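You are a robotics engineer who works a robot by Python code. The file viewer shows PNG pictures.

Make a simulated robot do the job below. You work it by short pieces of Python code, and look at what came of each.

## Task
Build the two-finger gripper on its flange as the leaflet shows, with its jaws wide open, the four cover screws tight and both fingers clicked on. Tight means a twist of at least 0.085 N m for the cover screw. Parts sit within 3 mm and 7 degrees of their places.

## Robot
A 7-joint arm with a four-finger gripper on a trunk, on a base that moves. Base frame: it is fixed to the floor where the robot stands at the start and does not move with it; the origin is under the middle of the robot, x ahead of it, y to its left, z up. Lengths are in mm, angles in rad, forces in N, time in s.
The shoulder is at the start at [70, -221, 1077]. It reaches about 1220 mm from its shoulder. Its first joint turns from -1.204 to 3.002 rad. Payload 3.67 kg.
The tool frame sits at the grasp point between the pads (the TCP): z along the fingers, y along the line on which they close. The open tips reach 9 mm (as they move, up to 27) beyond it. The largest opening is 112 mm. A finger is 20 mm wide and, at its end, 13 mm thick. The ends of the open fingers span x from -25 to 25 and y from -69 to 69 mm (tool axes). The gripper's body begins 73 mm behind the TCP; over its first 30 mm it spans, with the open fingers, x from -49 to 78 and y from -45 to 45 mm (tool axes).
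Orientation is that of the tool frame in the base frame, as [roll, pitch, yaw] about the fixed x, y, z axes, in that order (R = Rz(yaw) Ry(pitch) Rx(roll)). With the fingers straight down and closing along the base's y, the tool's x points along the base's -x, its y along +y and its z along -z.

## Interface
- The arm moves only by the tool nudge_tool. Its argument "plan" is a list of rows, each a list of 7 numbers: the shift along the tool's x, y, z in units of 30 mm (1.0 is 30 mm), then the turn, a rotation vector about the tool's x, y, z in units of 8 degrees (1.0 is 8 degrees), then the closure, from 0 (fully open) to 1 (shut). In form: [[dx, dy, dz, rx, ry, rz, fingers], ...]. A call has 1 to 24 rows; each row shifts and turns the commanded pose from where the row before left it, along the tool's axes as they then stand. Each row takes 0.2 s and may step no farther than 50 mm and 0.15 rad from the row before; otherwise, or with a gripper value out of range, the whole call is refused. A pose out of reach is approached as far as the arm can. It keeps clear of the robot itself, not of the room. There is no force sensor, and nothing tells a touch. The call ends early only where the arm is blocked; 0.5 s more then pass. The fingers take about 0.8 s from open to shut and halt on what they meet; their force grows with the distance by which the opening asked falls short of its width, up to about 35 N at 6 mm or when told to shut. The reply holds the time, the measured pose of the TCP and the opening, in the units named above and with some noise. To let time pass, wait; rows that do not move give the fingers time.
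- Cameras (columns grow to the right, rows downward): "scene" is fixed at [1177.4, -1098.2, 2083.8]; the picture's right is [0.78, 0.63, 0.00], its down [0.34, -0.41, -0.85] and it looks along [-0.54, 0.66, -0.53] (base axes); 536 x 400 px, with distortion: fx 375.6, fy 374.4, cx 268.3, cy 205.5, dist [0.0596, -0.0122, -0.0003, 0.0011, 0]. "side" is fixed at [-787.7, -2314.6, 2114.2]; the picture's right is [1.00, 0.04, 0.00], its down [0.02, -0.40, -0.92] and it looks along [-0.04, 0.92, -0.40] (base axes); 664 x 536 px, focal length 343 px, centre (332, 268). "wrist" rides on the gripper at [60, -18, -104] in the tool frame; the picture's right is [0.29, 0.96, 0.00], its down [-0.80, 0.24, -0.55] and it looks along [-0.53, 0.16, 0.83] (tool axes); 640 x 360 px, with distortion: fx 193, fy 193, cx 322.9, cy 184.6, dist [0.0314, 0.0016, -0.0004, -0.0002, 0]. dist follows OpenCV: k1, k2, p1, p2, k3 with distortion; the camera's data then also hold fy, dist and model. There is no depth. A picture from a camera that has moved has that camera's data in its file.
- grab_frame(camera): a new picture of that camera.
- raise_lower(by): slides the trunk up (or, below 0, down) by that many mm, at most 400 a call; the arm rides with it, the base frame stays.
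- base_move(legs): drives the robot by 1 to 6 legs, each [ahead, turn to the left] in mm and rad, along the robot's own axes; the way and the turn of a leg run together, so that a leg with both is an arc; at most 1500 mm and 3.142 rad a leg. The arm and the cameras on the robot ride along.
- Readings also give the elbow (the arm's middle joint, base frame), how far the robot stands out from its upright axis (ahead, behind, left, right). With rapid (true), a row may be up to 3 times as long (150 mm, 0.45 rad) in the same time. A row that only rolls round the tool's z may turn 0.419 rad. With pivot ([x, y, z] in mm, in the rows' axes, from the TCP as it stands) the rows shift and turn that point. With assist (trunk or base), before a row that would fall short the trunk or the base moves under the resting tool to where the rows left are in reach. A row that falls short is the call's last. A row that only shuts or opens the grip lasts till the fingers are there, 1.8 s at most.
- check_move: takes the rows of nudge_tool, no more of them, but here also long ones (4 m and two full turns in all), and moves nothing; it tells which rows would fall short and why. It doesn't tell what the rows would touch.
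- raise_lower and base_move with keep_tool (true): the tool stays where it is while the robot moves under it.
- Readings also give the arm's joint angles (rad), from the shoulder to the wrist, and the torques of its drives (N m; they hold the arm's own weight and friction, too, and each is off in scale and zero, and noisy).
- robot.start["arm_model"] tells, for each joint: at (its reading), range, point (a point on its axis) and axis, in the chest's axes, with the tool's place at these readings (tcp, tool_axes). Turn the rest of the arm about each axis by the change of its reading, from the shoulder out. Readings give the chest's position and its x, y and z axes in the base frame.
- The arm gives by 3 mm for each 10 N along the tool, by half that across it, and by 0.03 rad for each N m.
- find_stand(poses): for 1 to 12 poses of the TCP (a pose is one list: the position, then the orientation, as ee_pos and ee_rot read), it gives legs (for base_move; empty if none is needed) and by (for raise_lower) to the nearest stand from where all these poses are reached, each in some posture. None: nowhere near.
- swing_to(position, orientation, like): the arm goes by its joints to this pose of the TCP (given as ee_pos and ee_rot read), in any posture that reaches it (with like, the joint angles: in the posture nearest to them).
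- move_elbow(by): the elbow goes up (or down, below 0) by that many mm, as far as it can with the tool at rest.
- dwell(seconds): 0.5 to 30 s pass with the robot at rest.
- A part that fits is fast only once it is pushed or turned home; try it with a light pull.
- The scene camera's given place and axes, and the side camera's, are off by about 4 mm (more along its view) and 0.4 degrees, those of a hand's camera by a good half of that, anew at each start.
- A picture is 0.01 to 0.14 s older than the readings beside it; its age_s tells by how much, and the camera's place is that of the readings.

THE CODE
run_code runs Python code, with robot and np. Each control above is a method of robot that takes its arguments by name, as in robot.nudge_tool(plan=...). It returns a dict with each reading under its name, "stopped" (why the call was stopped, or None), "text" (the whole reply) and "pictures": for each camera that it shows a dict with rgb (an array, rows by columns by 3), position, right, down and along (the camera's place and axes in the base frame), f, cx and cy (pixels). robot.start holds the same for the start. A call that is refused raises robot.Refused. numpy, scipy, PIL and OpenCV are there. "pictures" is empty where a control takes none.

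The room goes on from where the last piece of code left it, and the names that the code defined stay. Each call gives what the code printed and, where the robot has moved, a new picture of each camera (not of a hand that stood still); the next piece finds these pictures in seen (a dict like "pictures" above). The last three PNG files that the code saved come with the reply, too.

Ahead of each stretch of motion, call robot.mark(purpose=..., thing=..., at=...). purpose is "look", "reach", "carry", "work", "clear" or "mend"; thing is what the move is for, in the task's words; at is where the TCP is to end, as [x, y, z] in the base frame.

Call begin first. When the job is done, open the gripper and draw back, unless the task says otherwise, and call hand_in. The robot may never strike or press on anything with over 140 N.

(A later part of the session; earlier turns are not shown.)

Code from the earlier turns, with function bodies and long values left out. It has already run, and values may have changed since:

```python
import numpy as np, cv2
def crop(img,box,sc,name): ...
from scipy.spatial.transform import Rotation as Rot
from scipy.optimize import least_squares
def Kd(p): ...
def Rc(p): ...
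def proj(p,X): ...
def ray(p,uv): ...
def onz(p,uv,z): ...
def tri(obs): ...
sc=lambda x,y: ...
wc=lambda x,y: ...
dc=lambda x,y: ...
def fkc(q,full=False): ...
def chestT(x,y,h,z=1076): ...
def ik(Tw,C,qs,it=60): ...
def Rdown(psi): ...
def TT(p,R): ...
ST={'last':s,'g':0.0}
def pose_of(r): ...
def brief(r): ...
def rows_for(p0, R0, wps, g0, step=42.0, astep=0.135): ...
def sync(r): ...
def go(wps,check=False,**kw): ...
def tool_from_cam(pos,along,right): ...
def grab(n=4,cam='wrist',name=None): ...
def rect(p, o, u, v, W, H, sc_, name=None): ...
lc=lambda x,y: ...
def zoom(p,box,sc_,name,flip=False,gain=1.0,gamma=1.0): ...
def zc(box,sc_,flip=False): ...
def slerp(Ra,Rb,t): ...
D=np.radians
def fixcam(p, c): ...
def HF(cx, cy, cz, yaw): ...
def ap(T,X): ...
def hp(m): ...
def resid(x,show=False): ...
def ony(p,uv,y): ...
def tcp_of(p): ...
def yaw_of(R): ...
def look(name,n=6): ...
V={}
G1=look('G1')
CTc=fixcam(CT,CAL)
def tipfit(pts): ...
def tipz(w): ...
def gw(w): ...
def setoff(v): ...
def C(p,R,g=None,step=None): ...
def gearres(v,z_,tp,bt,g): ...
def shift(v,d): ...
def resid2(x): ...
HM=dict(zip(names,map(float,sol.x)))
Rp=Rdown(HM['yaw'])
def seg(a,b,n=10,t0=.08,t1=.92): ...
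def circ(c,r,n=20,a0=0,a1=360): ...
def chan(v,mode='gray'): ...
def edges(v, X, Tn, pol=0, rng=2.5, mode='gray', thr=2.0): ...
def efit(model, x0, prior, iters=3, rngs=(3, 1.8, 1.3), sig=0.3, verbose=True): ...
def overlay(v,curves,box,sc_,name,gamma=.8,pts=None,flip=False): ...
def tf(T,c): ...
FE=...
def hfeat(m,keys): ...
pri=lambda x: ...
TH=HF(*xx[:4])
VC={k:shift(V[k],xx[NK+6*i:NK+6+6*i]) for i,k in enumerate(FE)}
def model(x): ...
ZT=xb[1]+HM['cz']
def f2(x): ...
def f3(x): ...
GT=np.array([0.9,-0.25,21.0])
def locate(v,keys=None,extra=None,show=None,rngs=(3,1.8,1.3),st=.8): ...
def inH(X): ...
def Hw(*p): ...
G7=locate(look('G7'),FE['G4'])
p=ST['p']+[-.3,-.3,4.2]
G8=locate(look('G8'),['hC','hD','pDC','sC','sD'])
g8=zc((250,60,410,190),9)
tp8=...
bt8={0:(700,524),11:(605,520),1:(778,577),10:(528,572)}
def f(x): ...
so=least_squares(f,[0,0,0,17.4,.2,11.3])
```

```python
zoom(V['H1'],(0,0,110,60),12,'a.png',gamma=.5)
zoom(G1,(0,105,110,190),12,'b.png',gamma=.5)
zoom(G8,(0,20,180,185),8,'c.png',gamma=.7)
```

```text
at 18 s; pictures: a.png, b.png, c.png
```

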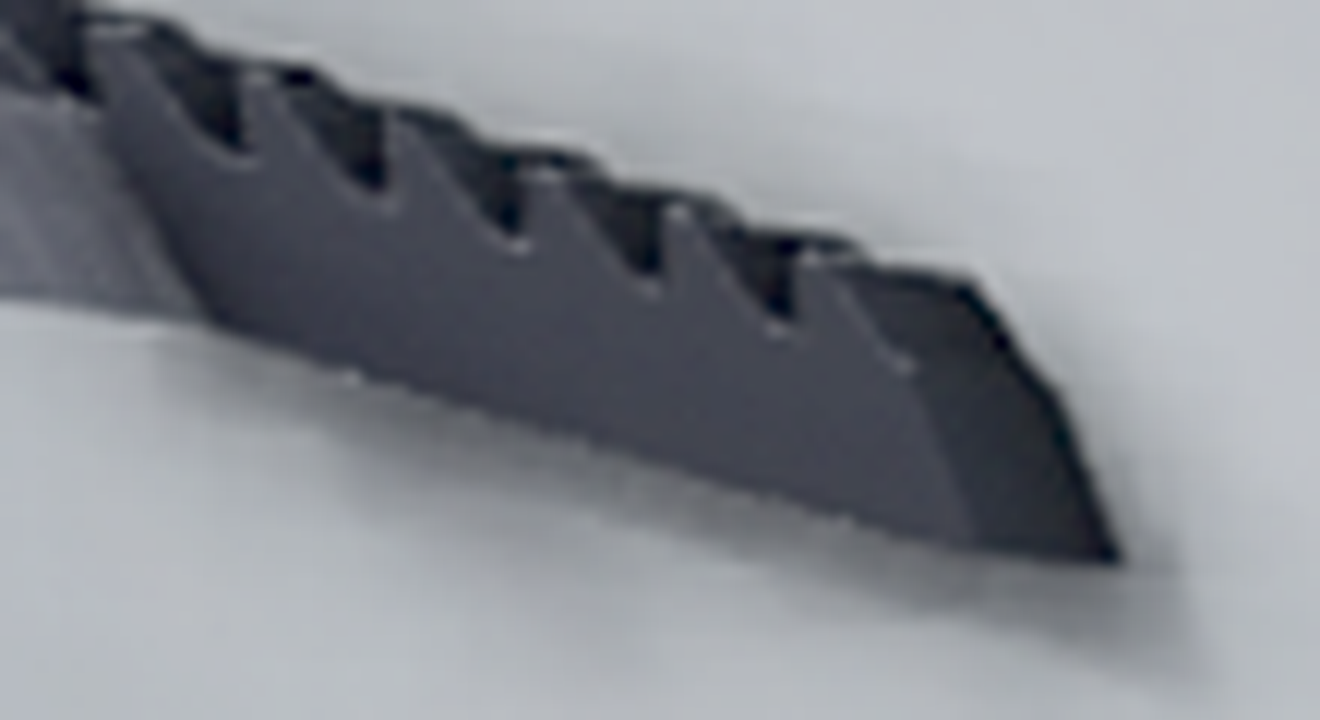

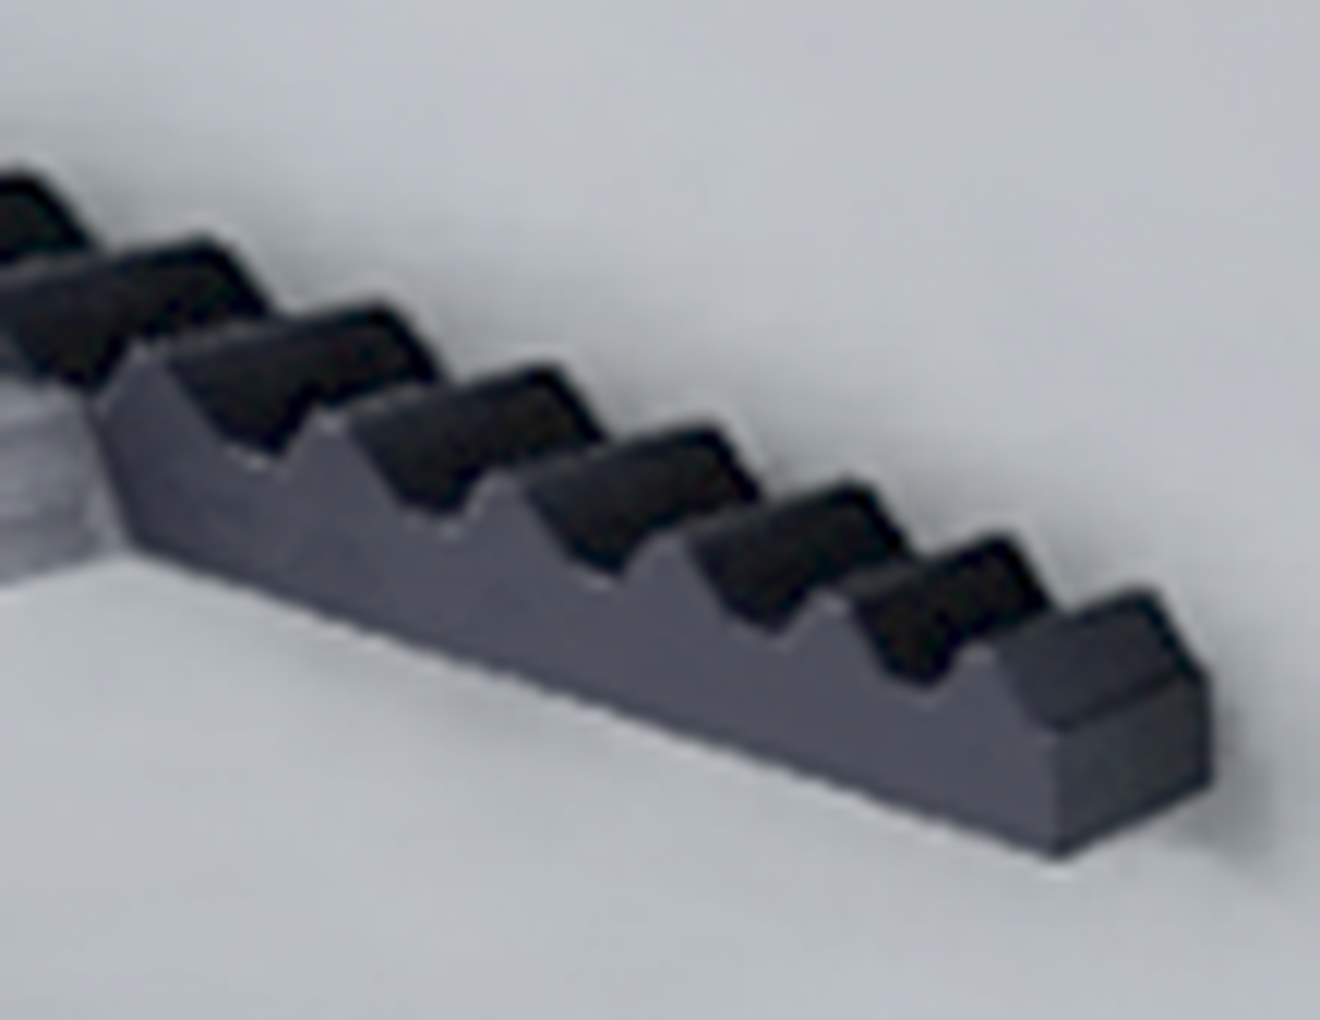

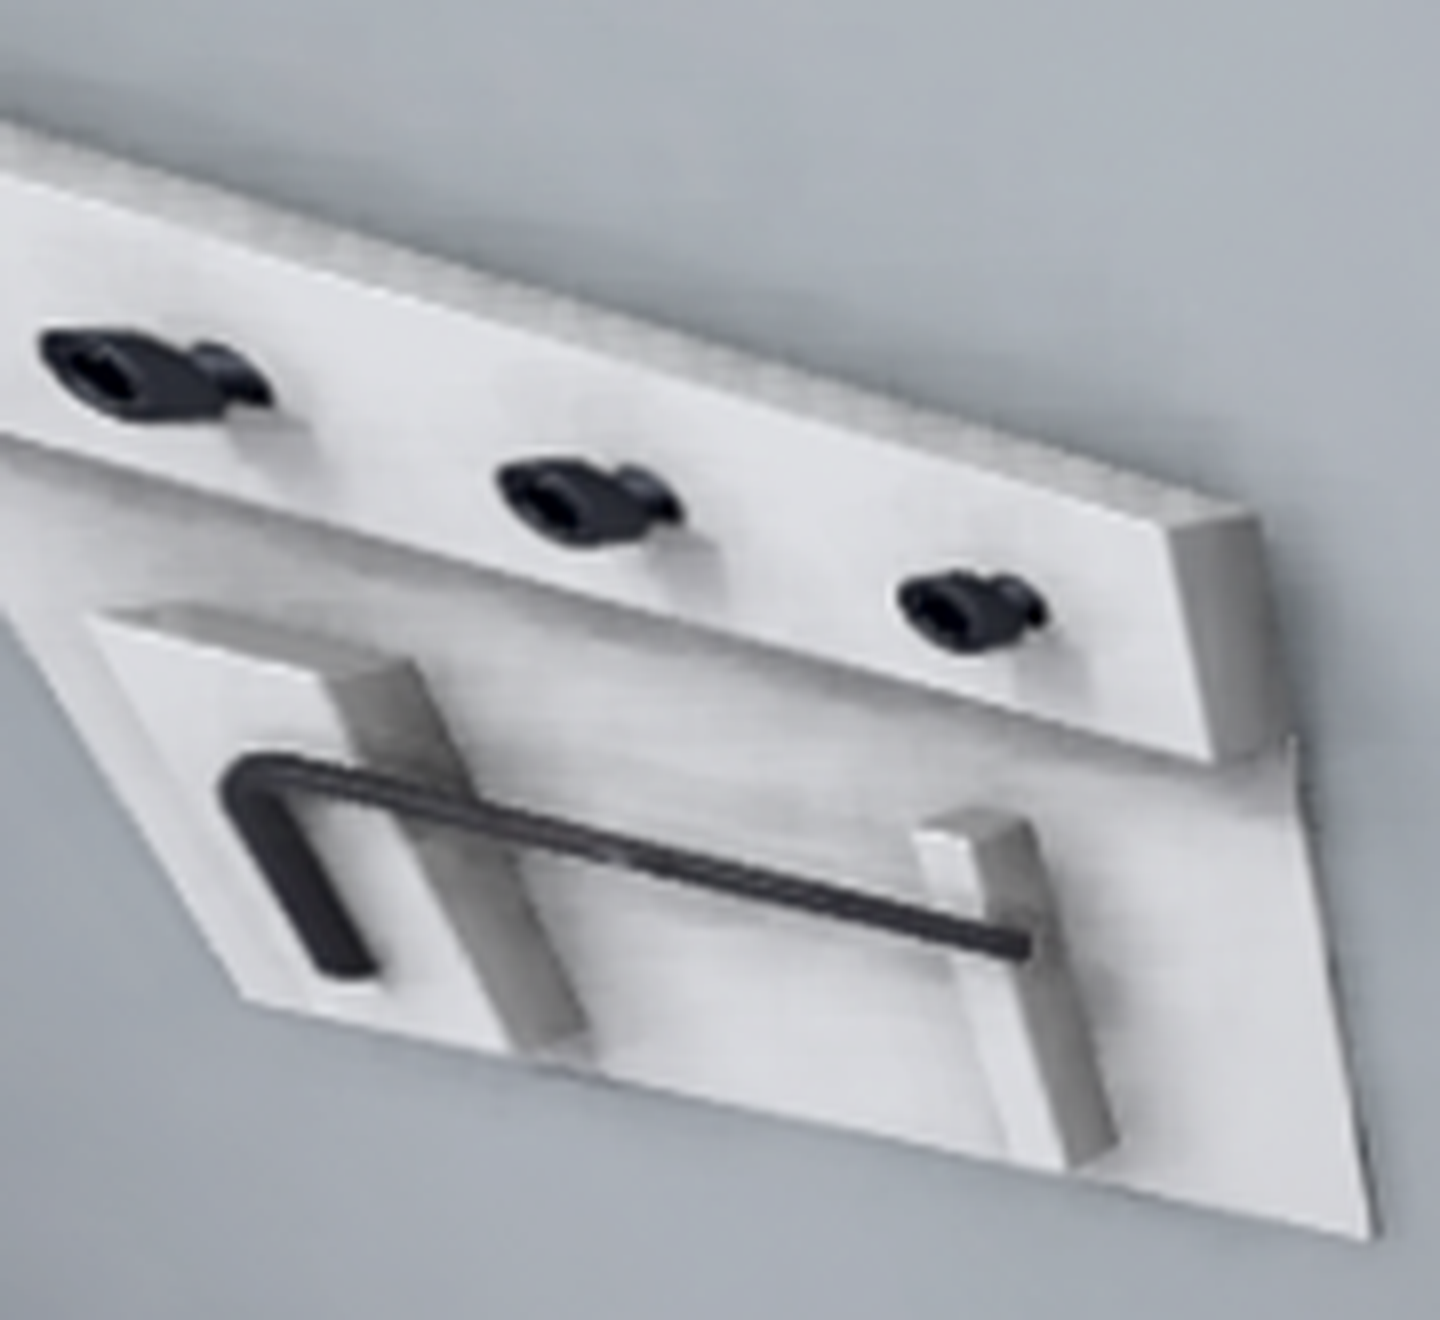

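```python
ra=zc((0,0,110,60),12);rb=zc((0,105,110,190),12)
A_,B_=VC['H1'],VC['G1']
for n,a,b in [('back top end',(977,548),(1058,860)),('back bot end',(1127,566),(1215,785)),('root top end',(912,368),(1056,732)),('tooth1 top',(818,252),(985,648)),('tooth6 top',(110,35),(150,345)),('post back',(215,322),(135,552))]:
    print(n,tri([(A_,ra(*a)),(B_,rb(*b))]))
print(onz(B_,[rb(1215,785),rb(1210,675),rb(1135,585),rb(995,533),rb(850,480),rb(700,424),rb(543,362),rb(373,298),rb(200,238),rb(15,165)],ZT))
print(onz(B_,[rb(1058,860),rb(135,552),rb(88,400)],ZT+11.5))
```

```text
back top end (array([692.59,  80.51, 831.47]), [array([0.2, 0. ]), array([-0.2,  0. ])])
back bot end (array([693.35,  80.13, 819.44]), [array([0.1, 0. ]), array([-0.1,  0. ])])
root top end (array([681.28,  80.55, 830.31]), [array([0.1, 0. ]), array([-0.1,  0. ])])
tooth1 top (array([675.2 ,  77.74, 830.57]), [array([-0.1, -0. ]), array([0.1, 0. ])])
tooth6 top (array([673.72,  37.59, 829.74]), [array([0.1, 0. ]), array([-0.1, -0. ])])
post back (array([690.19,  35.1 , 831.46]), [array([-0.2, -0. ]), array([0.2, 0. ])])
[[692.31  80.98 820.34]
 [681.35  81.45 820.34]
 [675.14  77.61 820.34]
 [674.79  69.85 820.34]
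 [674.5   62.12 820.34]
 [674.1   54.45 820.34]
 [673.38  46.81 820.34]
 [672.89  38.86 820.34]
 [672.83  31.04 820.34]
 [672.02  23.25 820.34]]
[[692.07  80.98 831.84]
 [689.81  35.43 831.84]
 [677.77  36.13 831.84]]
at 18 s; pictures: none, as the robot has not moved
```

```python
setoff(G8)
R1=Rdown(D(-2.9))
robot.mark(purpose='reach',thing='rack',at=[699,28,897])
r=go([C((700,200,970),slerp(Rp,R1,.5),gw(50)),C((699,70,930),R1,gw(42)),C((699,28,897),R1,gw(40),28)])
K1=look('K1')
zoom(K1,(250,60,430,200),8,'a.png',gamma=.6)
```

```text
9 rows; err [-1.21 -0.58 -0.7 ] rot err [-0.06  0.18  0.06]
t 20.4 pos [700.8  28.6 897.4] rot [-3.138, -0.002, 3.094] w 40.0 stop None q [2.08, 1.281, 1.117, 2.386, 1.698, 1.497, -1.48] tq [36.97, -12.81, 7.9, -5.38, -0.2, -0.38, 0.18]
K1 cam-tcp [699.67  28.2  897.39] yaw -2.75 tilt [-0.34 -0.16] | -read [-1.13 -0.4  -0.01] | -cmd [-2.34 -0.98 -0.7 ]
at 20 s; pictures: scene, wrist, side, a.png
```

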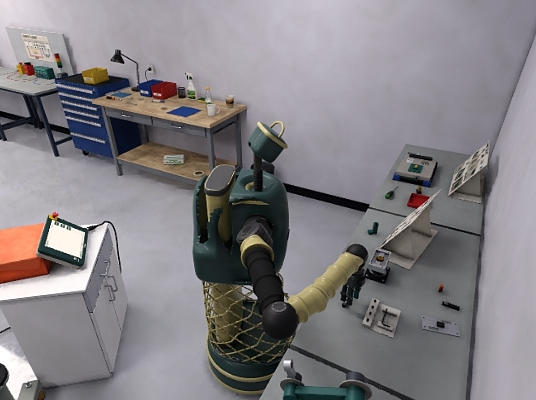

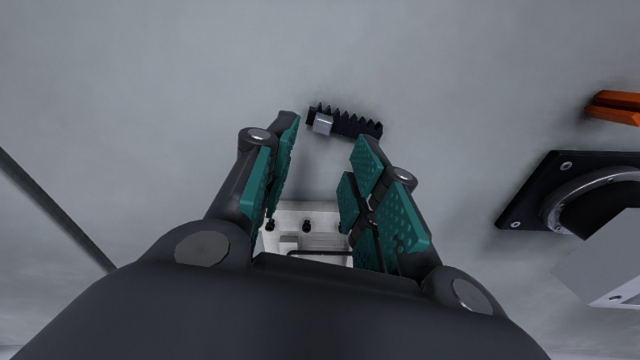

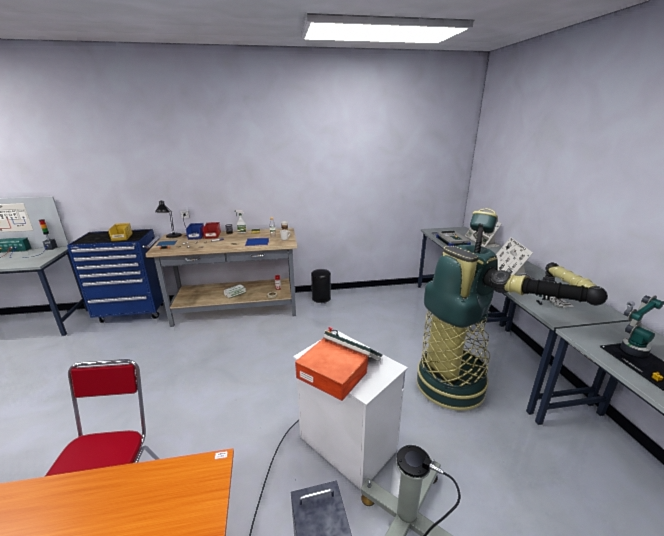

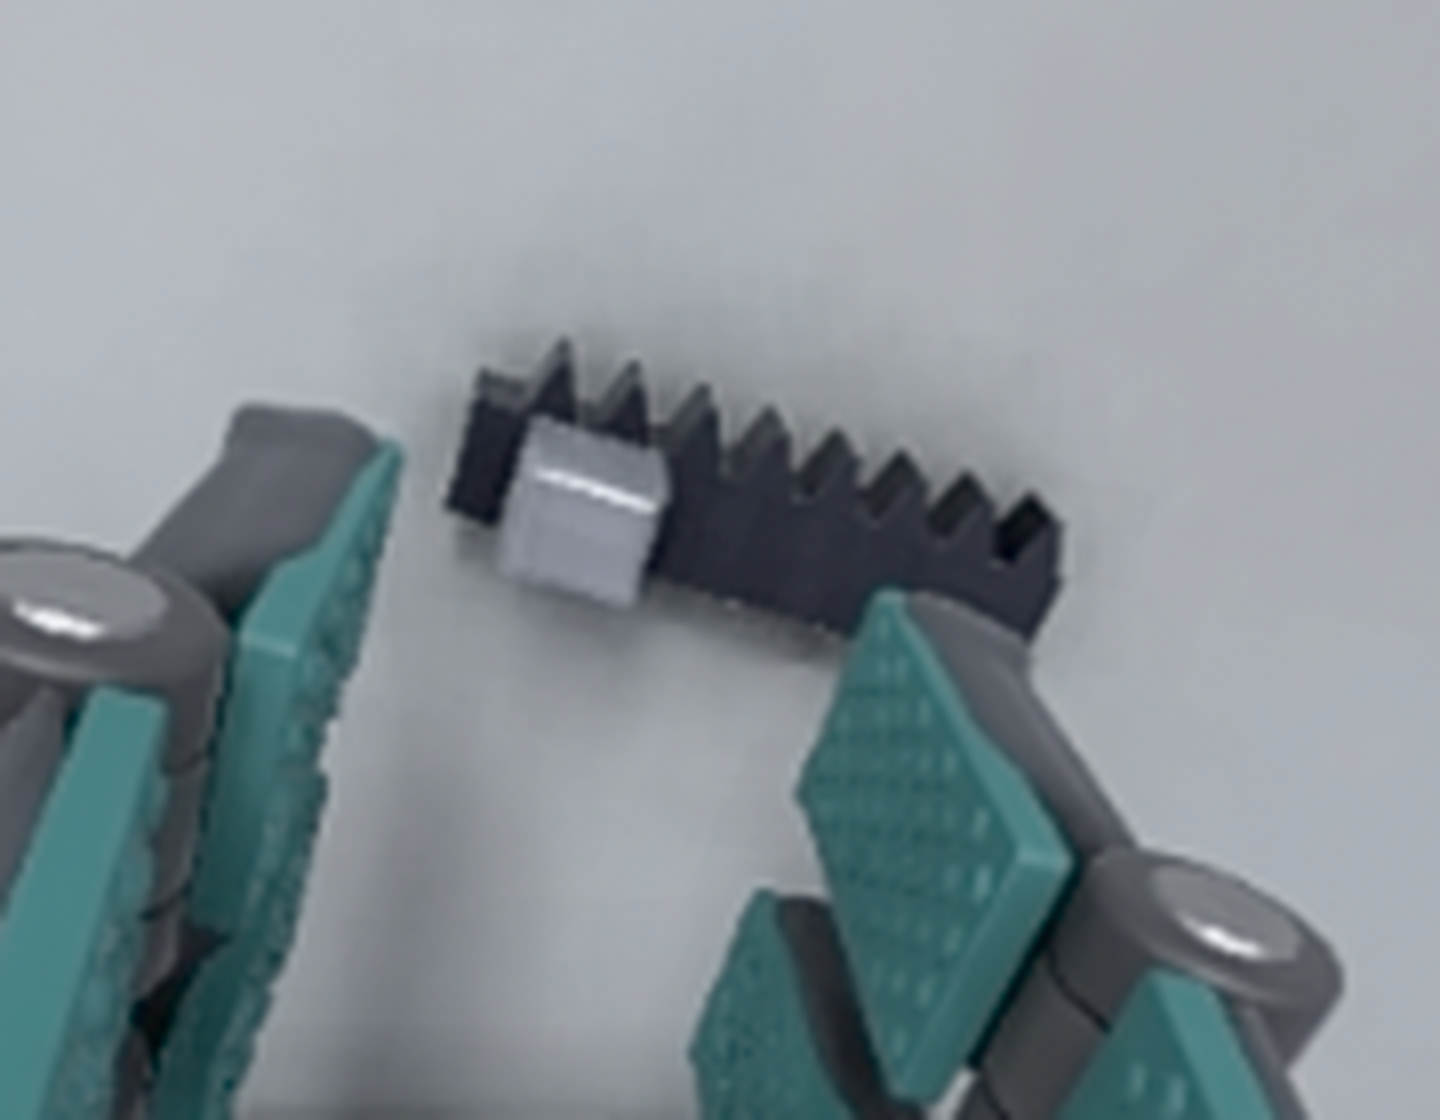

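```python
zoom(K1,(298,95,392,145),16,'a.png',gamma=.5)
```

```text
at 20 s; pictures: a.png
```

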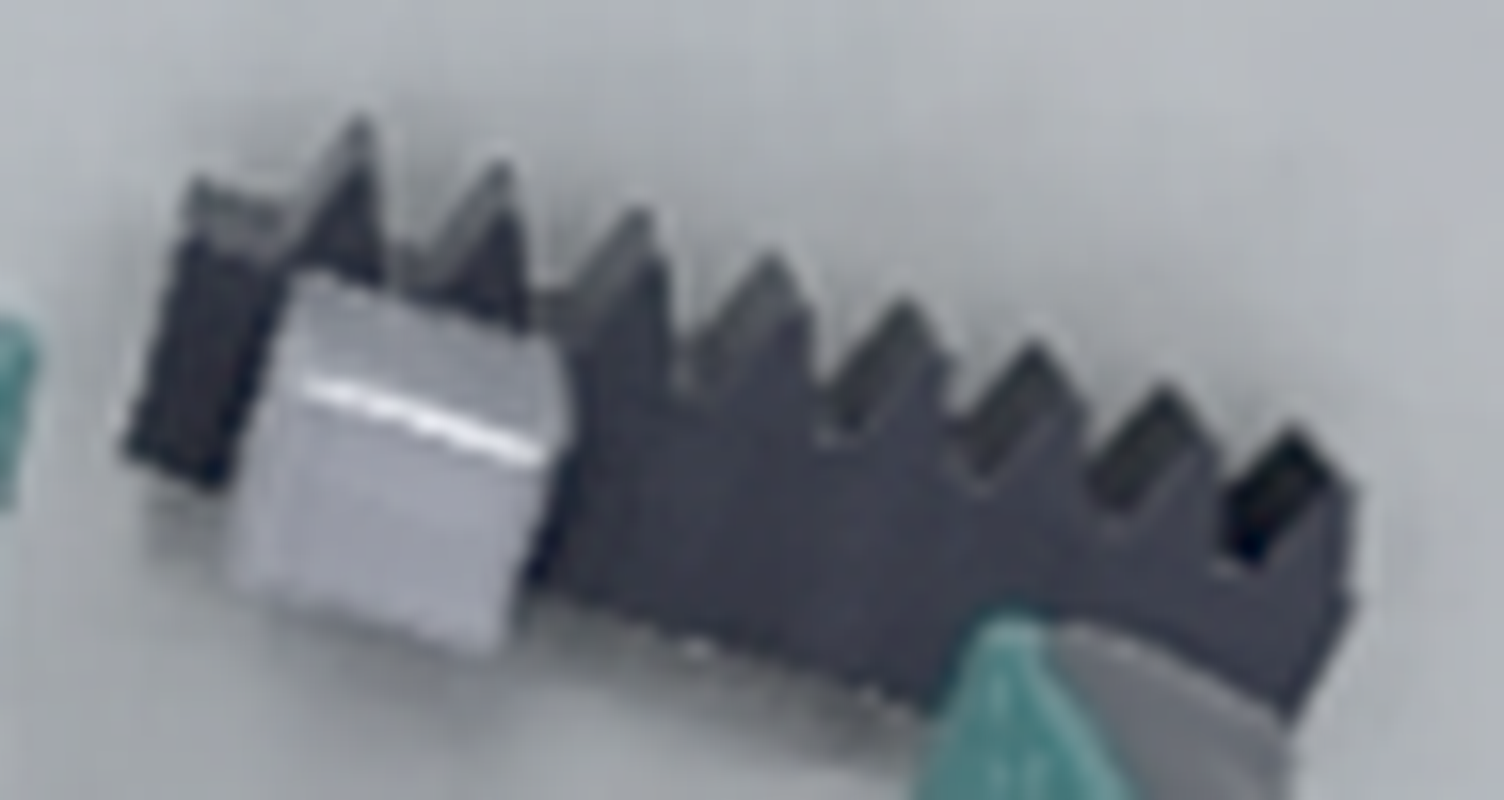

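```python
k1=zc((298,95,392,145),16)
rk=['cx','cy','yaw','px','py','ph','rh','xb','xr','xt','ye','y0','pitch','t1']
def rpts(m):
    d=dict(be_t=(m['xb'],m['ye'],m['rh']),be_b=(m['xb'],m['ye'],0),re_t=(m['xr'],m['ye'],m['rh']),re_b=(m['xr'],m['ye'],0),
      b0_t=(m['xb'],m['y0'],m['rh']),r0_b=(m['xr'],m['y0'],0),r0_t=(m['xr'],m['y0'],m['rh']),
      pmm=(-m['px'],-m['py'],m['rh']),pmp=(-m['px'],m['py'],m['rh']),ppp=(m['px'],m['py'],m['rh']),
      Tmm=(-m['px']+1,-m['py']+1,m['ph']),Tmp=(-m['px']+1,m['py']-1,m['ph']),Tpp=(m['px']-.3,m['py']-.3,m['ph']-1),Tpm=(m['px']-.3,-m['py']+.3,m['ph']-1))
    for i in range(8):
        d['tb%d'%i]=(m['xt'],m['t1']-i*m['pitch'],0);d['tt%d'%i]=(m['xt'],m['t1']-i*m['pitch'],m['rh'])
    return d
ro=[(1,k,ra(*v)) for k,v in dict(be_t=(977,548),be_b=(1127,566),re_t=(912,368),tt0=(818,252),tt5=(110,35),ppp=(215,322)).items()]
ro+=[(2,k,rb(*v)) for k,v in dict(be_t=(1058,860),be_b=(1215,785),re_t=(1056,732),re_b=(1210,675),tt0=(985,648),tt5=(150,345),ppp=(135,552),pmp=(88,400),tb0=(1135,585),tb1=(995,533),tb2=(850,480),tb3=(700,424),tb4=(543,362),tb5=(373,298),tb6=(200,238),tb7=(15,165)).items()]
ro+=[(0,k,k1(*v)) for k,v in dict(tb7=(362,113),tb6=(503,160),tb5=(640,205),tb4=(772,250),tb3=(905,295),tb2=(1035,338),tb1=(1165,380),tb0=(1293,422),tt0=(1352,488),re_t=(1358,600),r0_b=(196,174),r0_t=(185,238),b0_t=(120,455),pmm=(298,270),pmp=(555,343),Tmm=(303,385),Tmp=(540,460),Tpp=(500,660),Tpm=(228,590)).items()]
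def f(x):
    m=dict(zip(rk,x));T=HF(x[0],x[1],ZT,x[2]);pp=rpts(m);vs=[shift(K1,x[14:20]),shift(VC['H1'],x[20:26]),shift(VC['G1'],x[26:32])]
    return np.r_[np.concatenate([(proj(vs[i],ap(T,pp[k]))[0]-uv)/.3 for i,k,uv in ro]),(x[14:].reshape(-1,6)/[.8,.8,.8,.002,.002,.002]).ravel()]
so=least_squares(f,np.r_[684,29,-.05,6,6,25,11.5,8,-3,-9,52,-13,7.85,48,np.zeros(18)],x_scale='jac')
RM=dict(zip(rk,map(float,so.x)));print({k:round(v,2) for k,v in RM.items()},np.degrees(so.x[2]),np.abs(so.fun).max());print(np.sqrt(np.diag(np.linalg.inv(so.jac.T@so.jac)))[:14]);print(so.x[14:].reshape(-1,6))
K1c=shift(K1,so.x[14:20]);K1c['tcp'],K1c['R']=tcp_of(shift(K1['raw'],so.x[14:20]))
# flat pictures of the leaflet's panels
lo=np.array([658.8,573.8,909.7]);lu=np.array([660.3,440.5,908.3])-lo;lu/=np.linalg.norm(lu);lv=np.array([619.8,573.5,830.9])-lo;lv-=lu*(lu@lv);lv/=np.linalg.norm(lv)
rect(V['P'],lo,lu,lv,135,95,10,'a.png');rect(V['P2'],lo-lv*88,lu,lv,135,90,10,'b.png');rect(V['H1'],lo,lu,lv,135,95,10,'c.png');
```

```text
{'cx': 684.18, 'cy': 26.8, 'yaw': -0.05, 'px': 5.82, 'py': 6.93, 'ph': 29.08, 'rh': 10.78, 'xb': 5.91, 'xr': -5.82, 'xt': -11.55, 'ye': 53.04, 'y0': -13.05, 'pitch': 7.83, 't1': 49.4} -3.0100799659242394 2.93007873003873
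[0.6  0.63 0.   0.09 0.09 0.57 0.1  0.18 0.17 0.14 0.18 0.18 0.03 0.18]
[[-0.08  0.66 -0.33  0.   -0.    0.  ]
 [ 0.02  0.07  0.61 -0.    0.   -0.  ]
 [ 0.06 -0.73  0.24 -0.    0.   -0.  ]]
at 20 s; pictures: a.png, b.png, c.png
```

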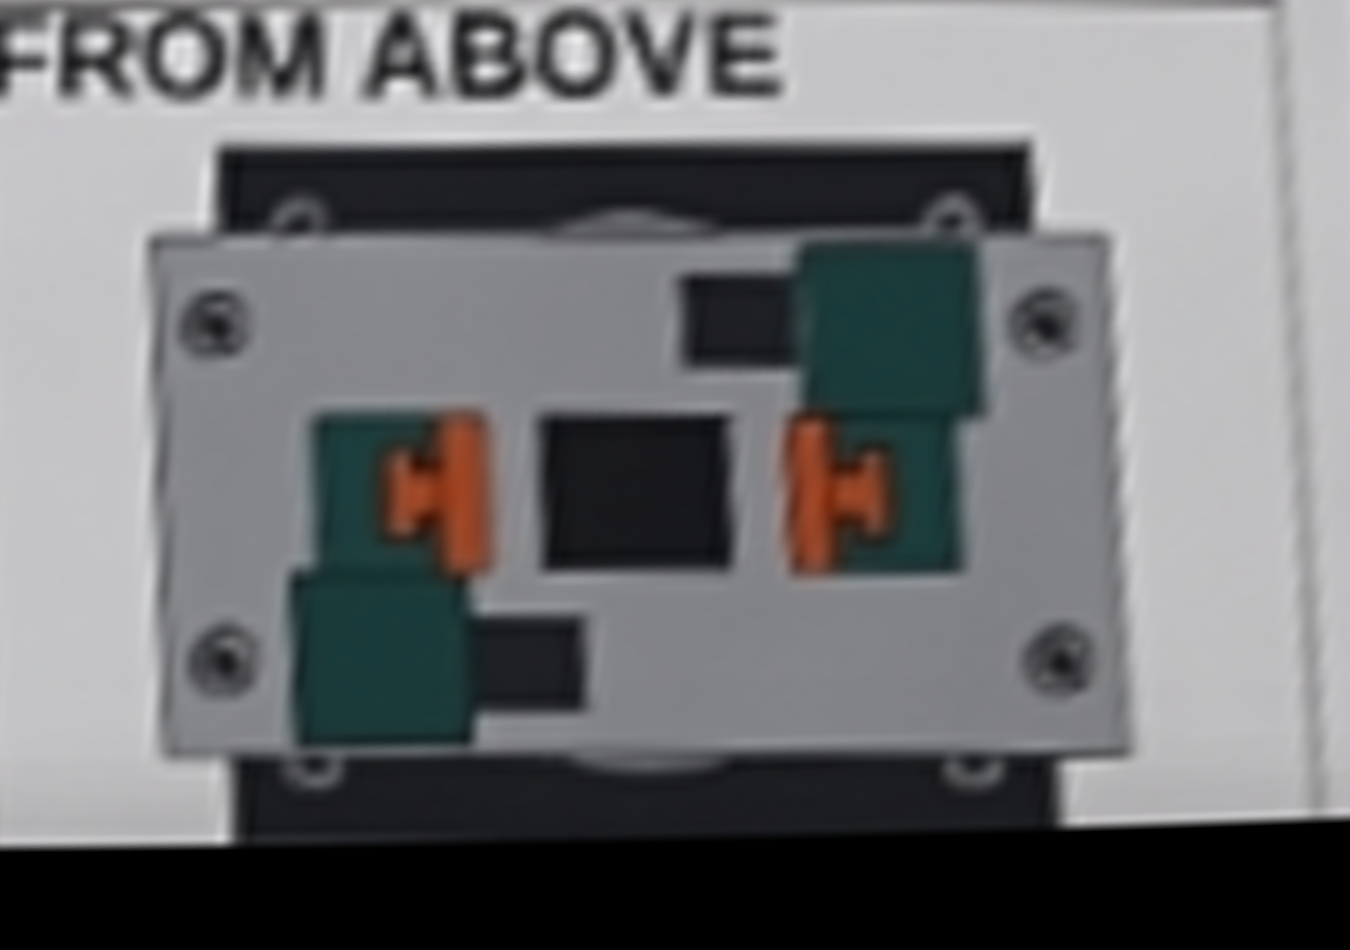

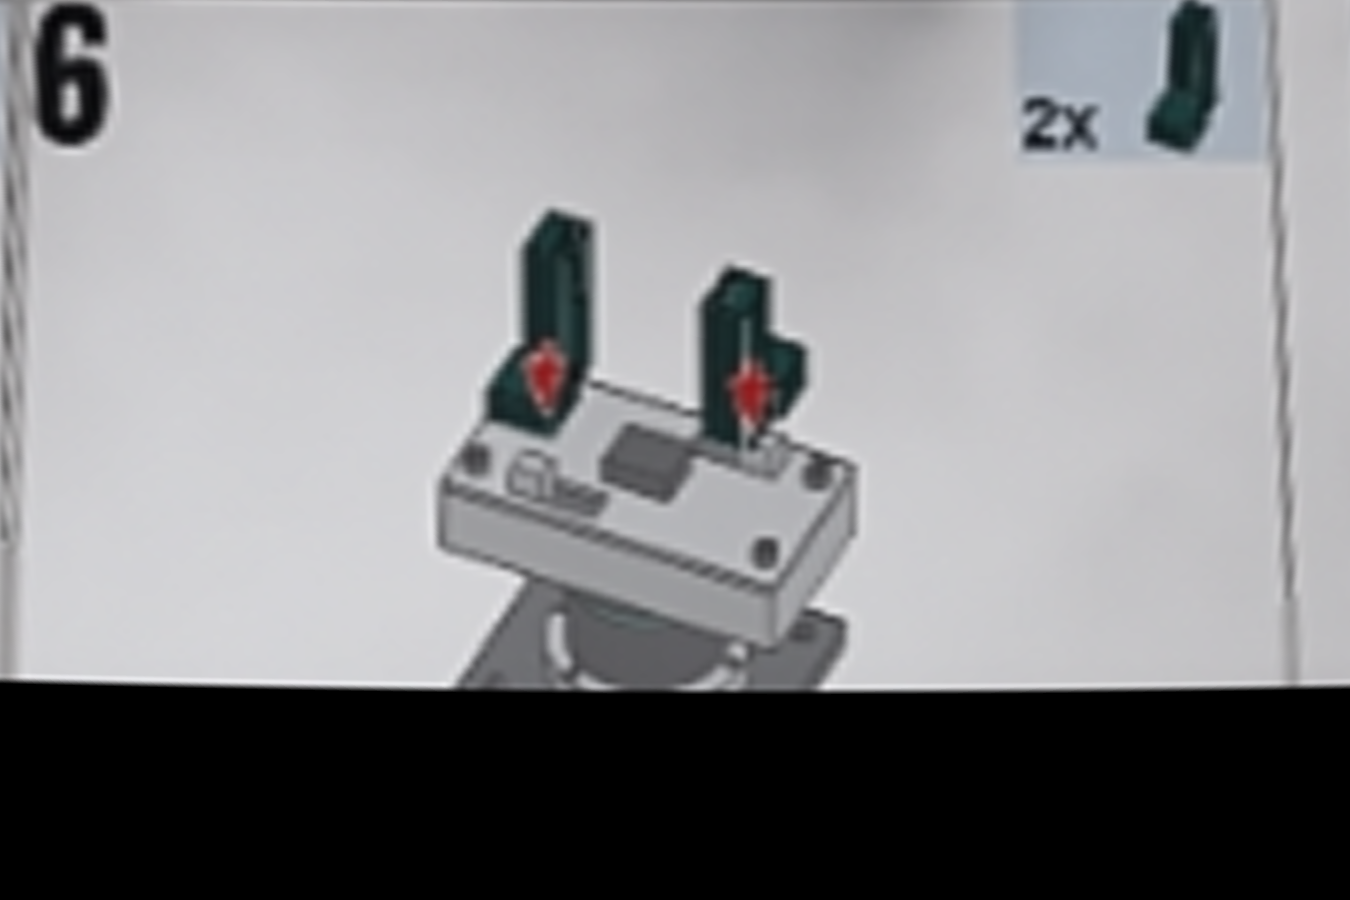

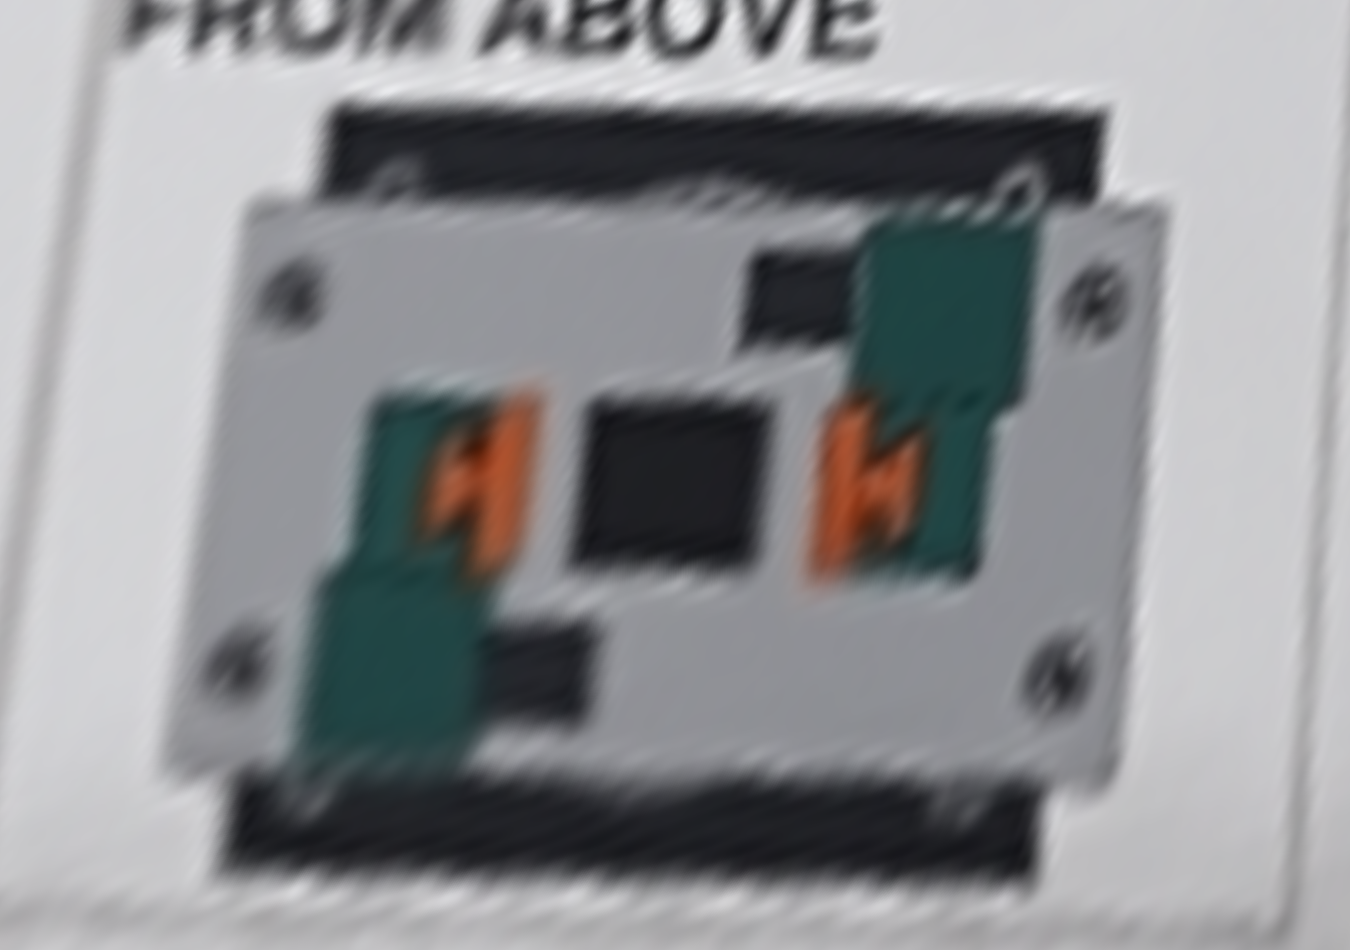

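```python
setoff(K1c)
R1=Rdown(RM['yaw']);pk=np.array([RM['cx'],RM['cy'],863.3])-R1@[15,0,0]
robot.mark(purpose='reach',thing='rack',at=list(map(float,pk)))
r=go([C(pk+[0,0,10],R1,gw(30)),C(pk,R1,gw(24)),C(pk,R1,gw(14)),C(pk,R1,gw(6)),C(pk,R1,gw(6))])
K2=look('K2')
zoom(K2,(270,95,420,195),10,'a.png',gamma=.6)
```

```text
5 rows; err [-0.55 -0.47 -2.09] rot err [-0.07  0.04 -0.06]
t 22.7 pos [701.   25.7 862.2] rot [-3.14, 0.006, 3.087] w 14.0 stop None q [2.04, 1.286, 1.075, 2.396, 1.621, 1.452, -1.463] tq [38.35, -11.9, 8.37, -4.48, -0.01, -0.26, 0.09]
K2 cam-tcp [700.33  25.09 861.69] yaw -3.13 tilt [ 0.24 -0.28] | -read [-0.67 -0.61 -0.51] | -cmd [-1.22 -1.08 -2.6 ]
at 23 s; pictures: scene, wrist, side, a.png
```

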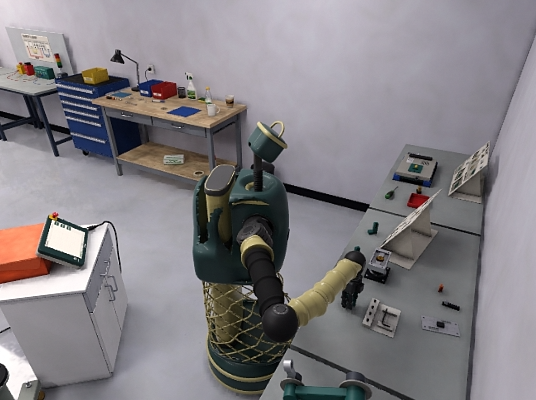

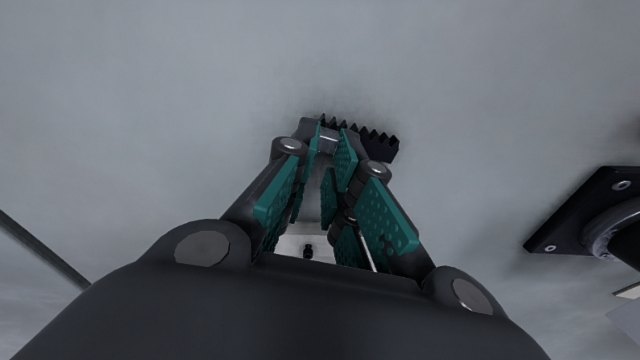

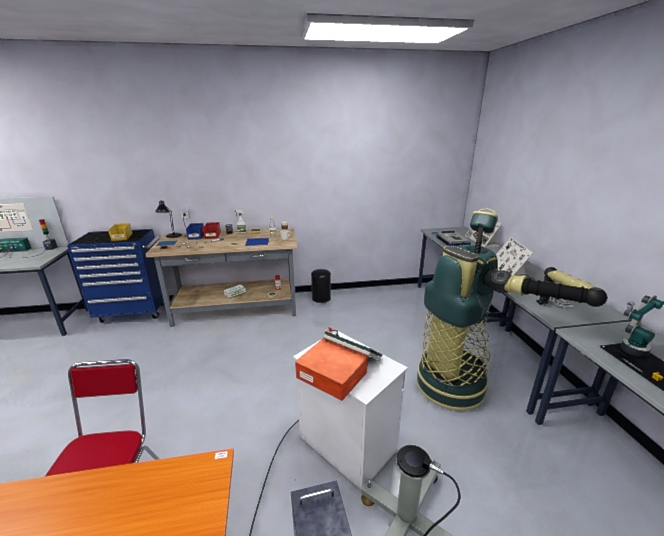

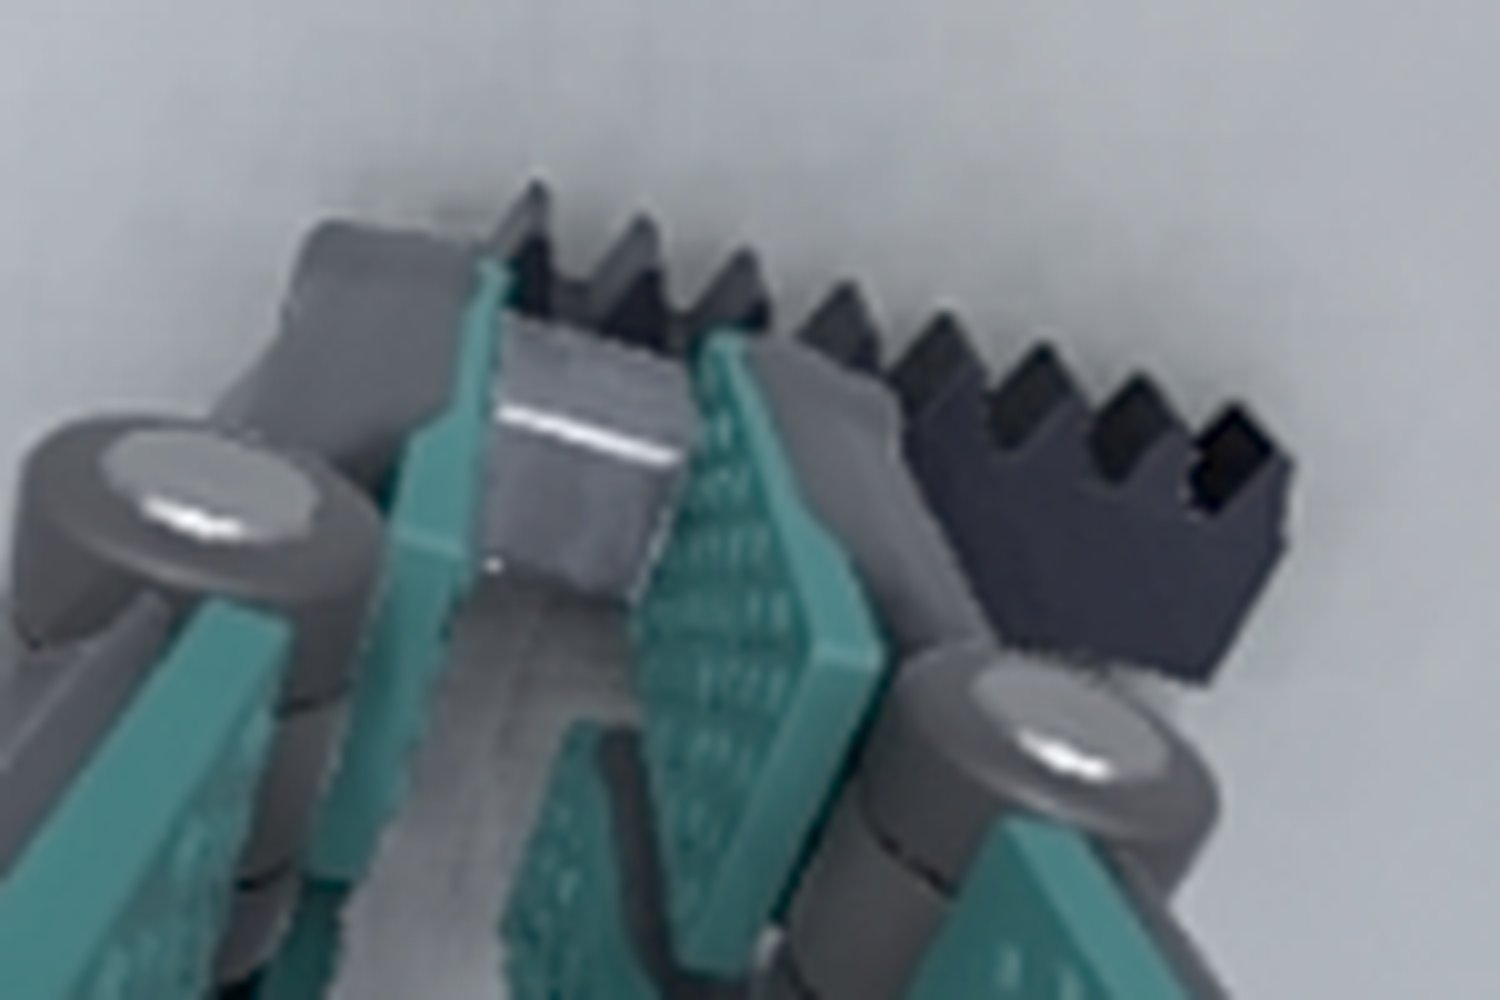

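```python
k2=zc((270,95,420,195),10)
def partfit(pts3,obs2,x0,sig=.3,prior=None):
    # pose of a held part in the tool frame; part z is up (= -tool z), part x = -tool x
    def T_(x):
        T=np.eye(4);T[:3,:3]=Rot.from_rotvec(x[3:6]).as_matrix()@np.diag([-1.,1,-1]);T[:3,3]=x[:3];return T
    def f(x):return np.r_[np.concatenate([(proj(CTc,ap(T_(x),pts3[k]))[0]-uv)/sig for k,uv in obs2]),prior(x)]
    so=least_squares(f,x0,x_scale='jac');print('in tool',so.x[:3],np.degrees(so.x[3:]),'max res',np.abs(so.fun).max(),np.sqrt(np.diag(np.linalg.inv(so.jac.T@so.jac)))[:3]);return T_(so.x)
ob=[(k,k2(*v)) for k,v in dict(tb7=(538,177),tb6=(641,212),tb5=(746,245),tb4=(848,279),tb3=(945,310),tb2=(1045,339),tb1=(1141,370),tb0=(1236,398),tt0=(1294,463),re_t=(1290,546),be_t=(1214,689),pmm=(503,311),pmp=(688,365),Tmm=(497,411),Tmp=(680,463),Tpp=(632,612)).items()]
TR=partfit(rpts(RM),ob,[15,0,42,0,0,0],prior=lambda x:[(x[2]-(K2['tcp'][2]-ZT+.4))/.6,x[3]/.004,x[4]/.004])
def tcp_for(Tpart,Tin):
    T=Tpart@np.linalg.inv(Tin);return T[:3,3],T[:3,:3]
def HP(x,y,z,a=0):return TH@HF(x,y,z,D(a))
ST['dp']=np.array([2.6,.4,.8]);ST['dR']=np.eye(3)
p1,Rk=tcp_for(HP(24.4,-37.6,12),TR)
robot.mark(purpose='carry',thing='rack',at=list(map(float,p1-[0,0,24])))
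r=go([C(pk+[0,4,30],R1),C((715,120,960),slerp(R1,Rk,.5)),C((735,205,982),Rk),C(p1,Rk,None,30)])
K3=look('K3')
zoom(K3,(240,30,480,210),6,'a.png',gamma=.7)
```

```text
in tool [15.39 -0.28 41.39] [-0.21  0.06  0.35] max res 4.149724273151682 [0.12 0.11 0.34]
10 rows; err [-2.62  0.42 -0.89] rot err [ 0.11  0.32 -0.2 ]
t 25.2 pos [745.7 284.3 970.8] rot [-3.141, -0.004, -2.939] w 6.1 stop None q [2.016, 0.719, 1.258, 1.955, 1.876, 1.442, -1.634] tq [59.36, -6.4, 10.49, -9.5, -0.13, -0.47, 0.21]
K3 cam-tcp [746.41 284.01 972.24] yaw 11.72 tilt [-0.04 -0.22] | -read [ 0.71 -0.29  1.44] | -cmd [-1.91  0.13  0.55]
at 25 s; pictures: scene, wrist, side, a.png
```

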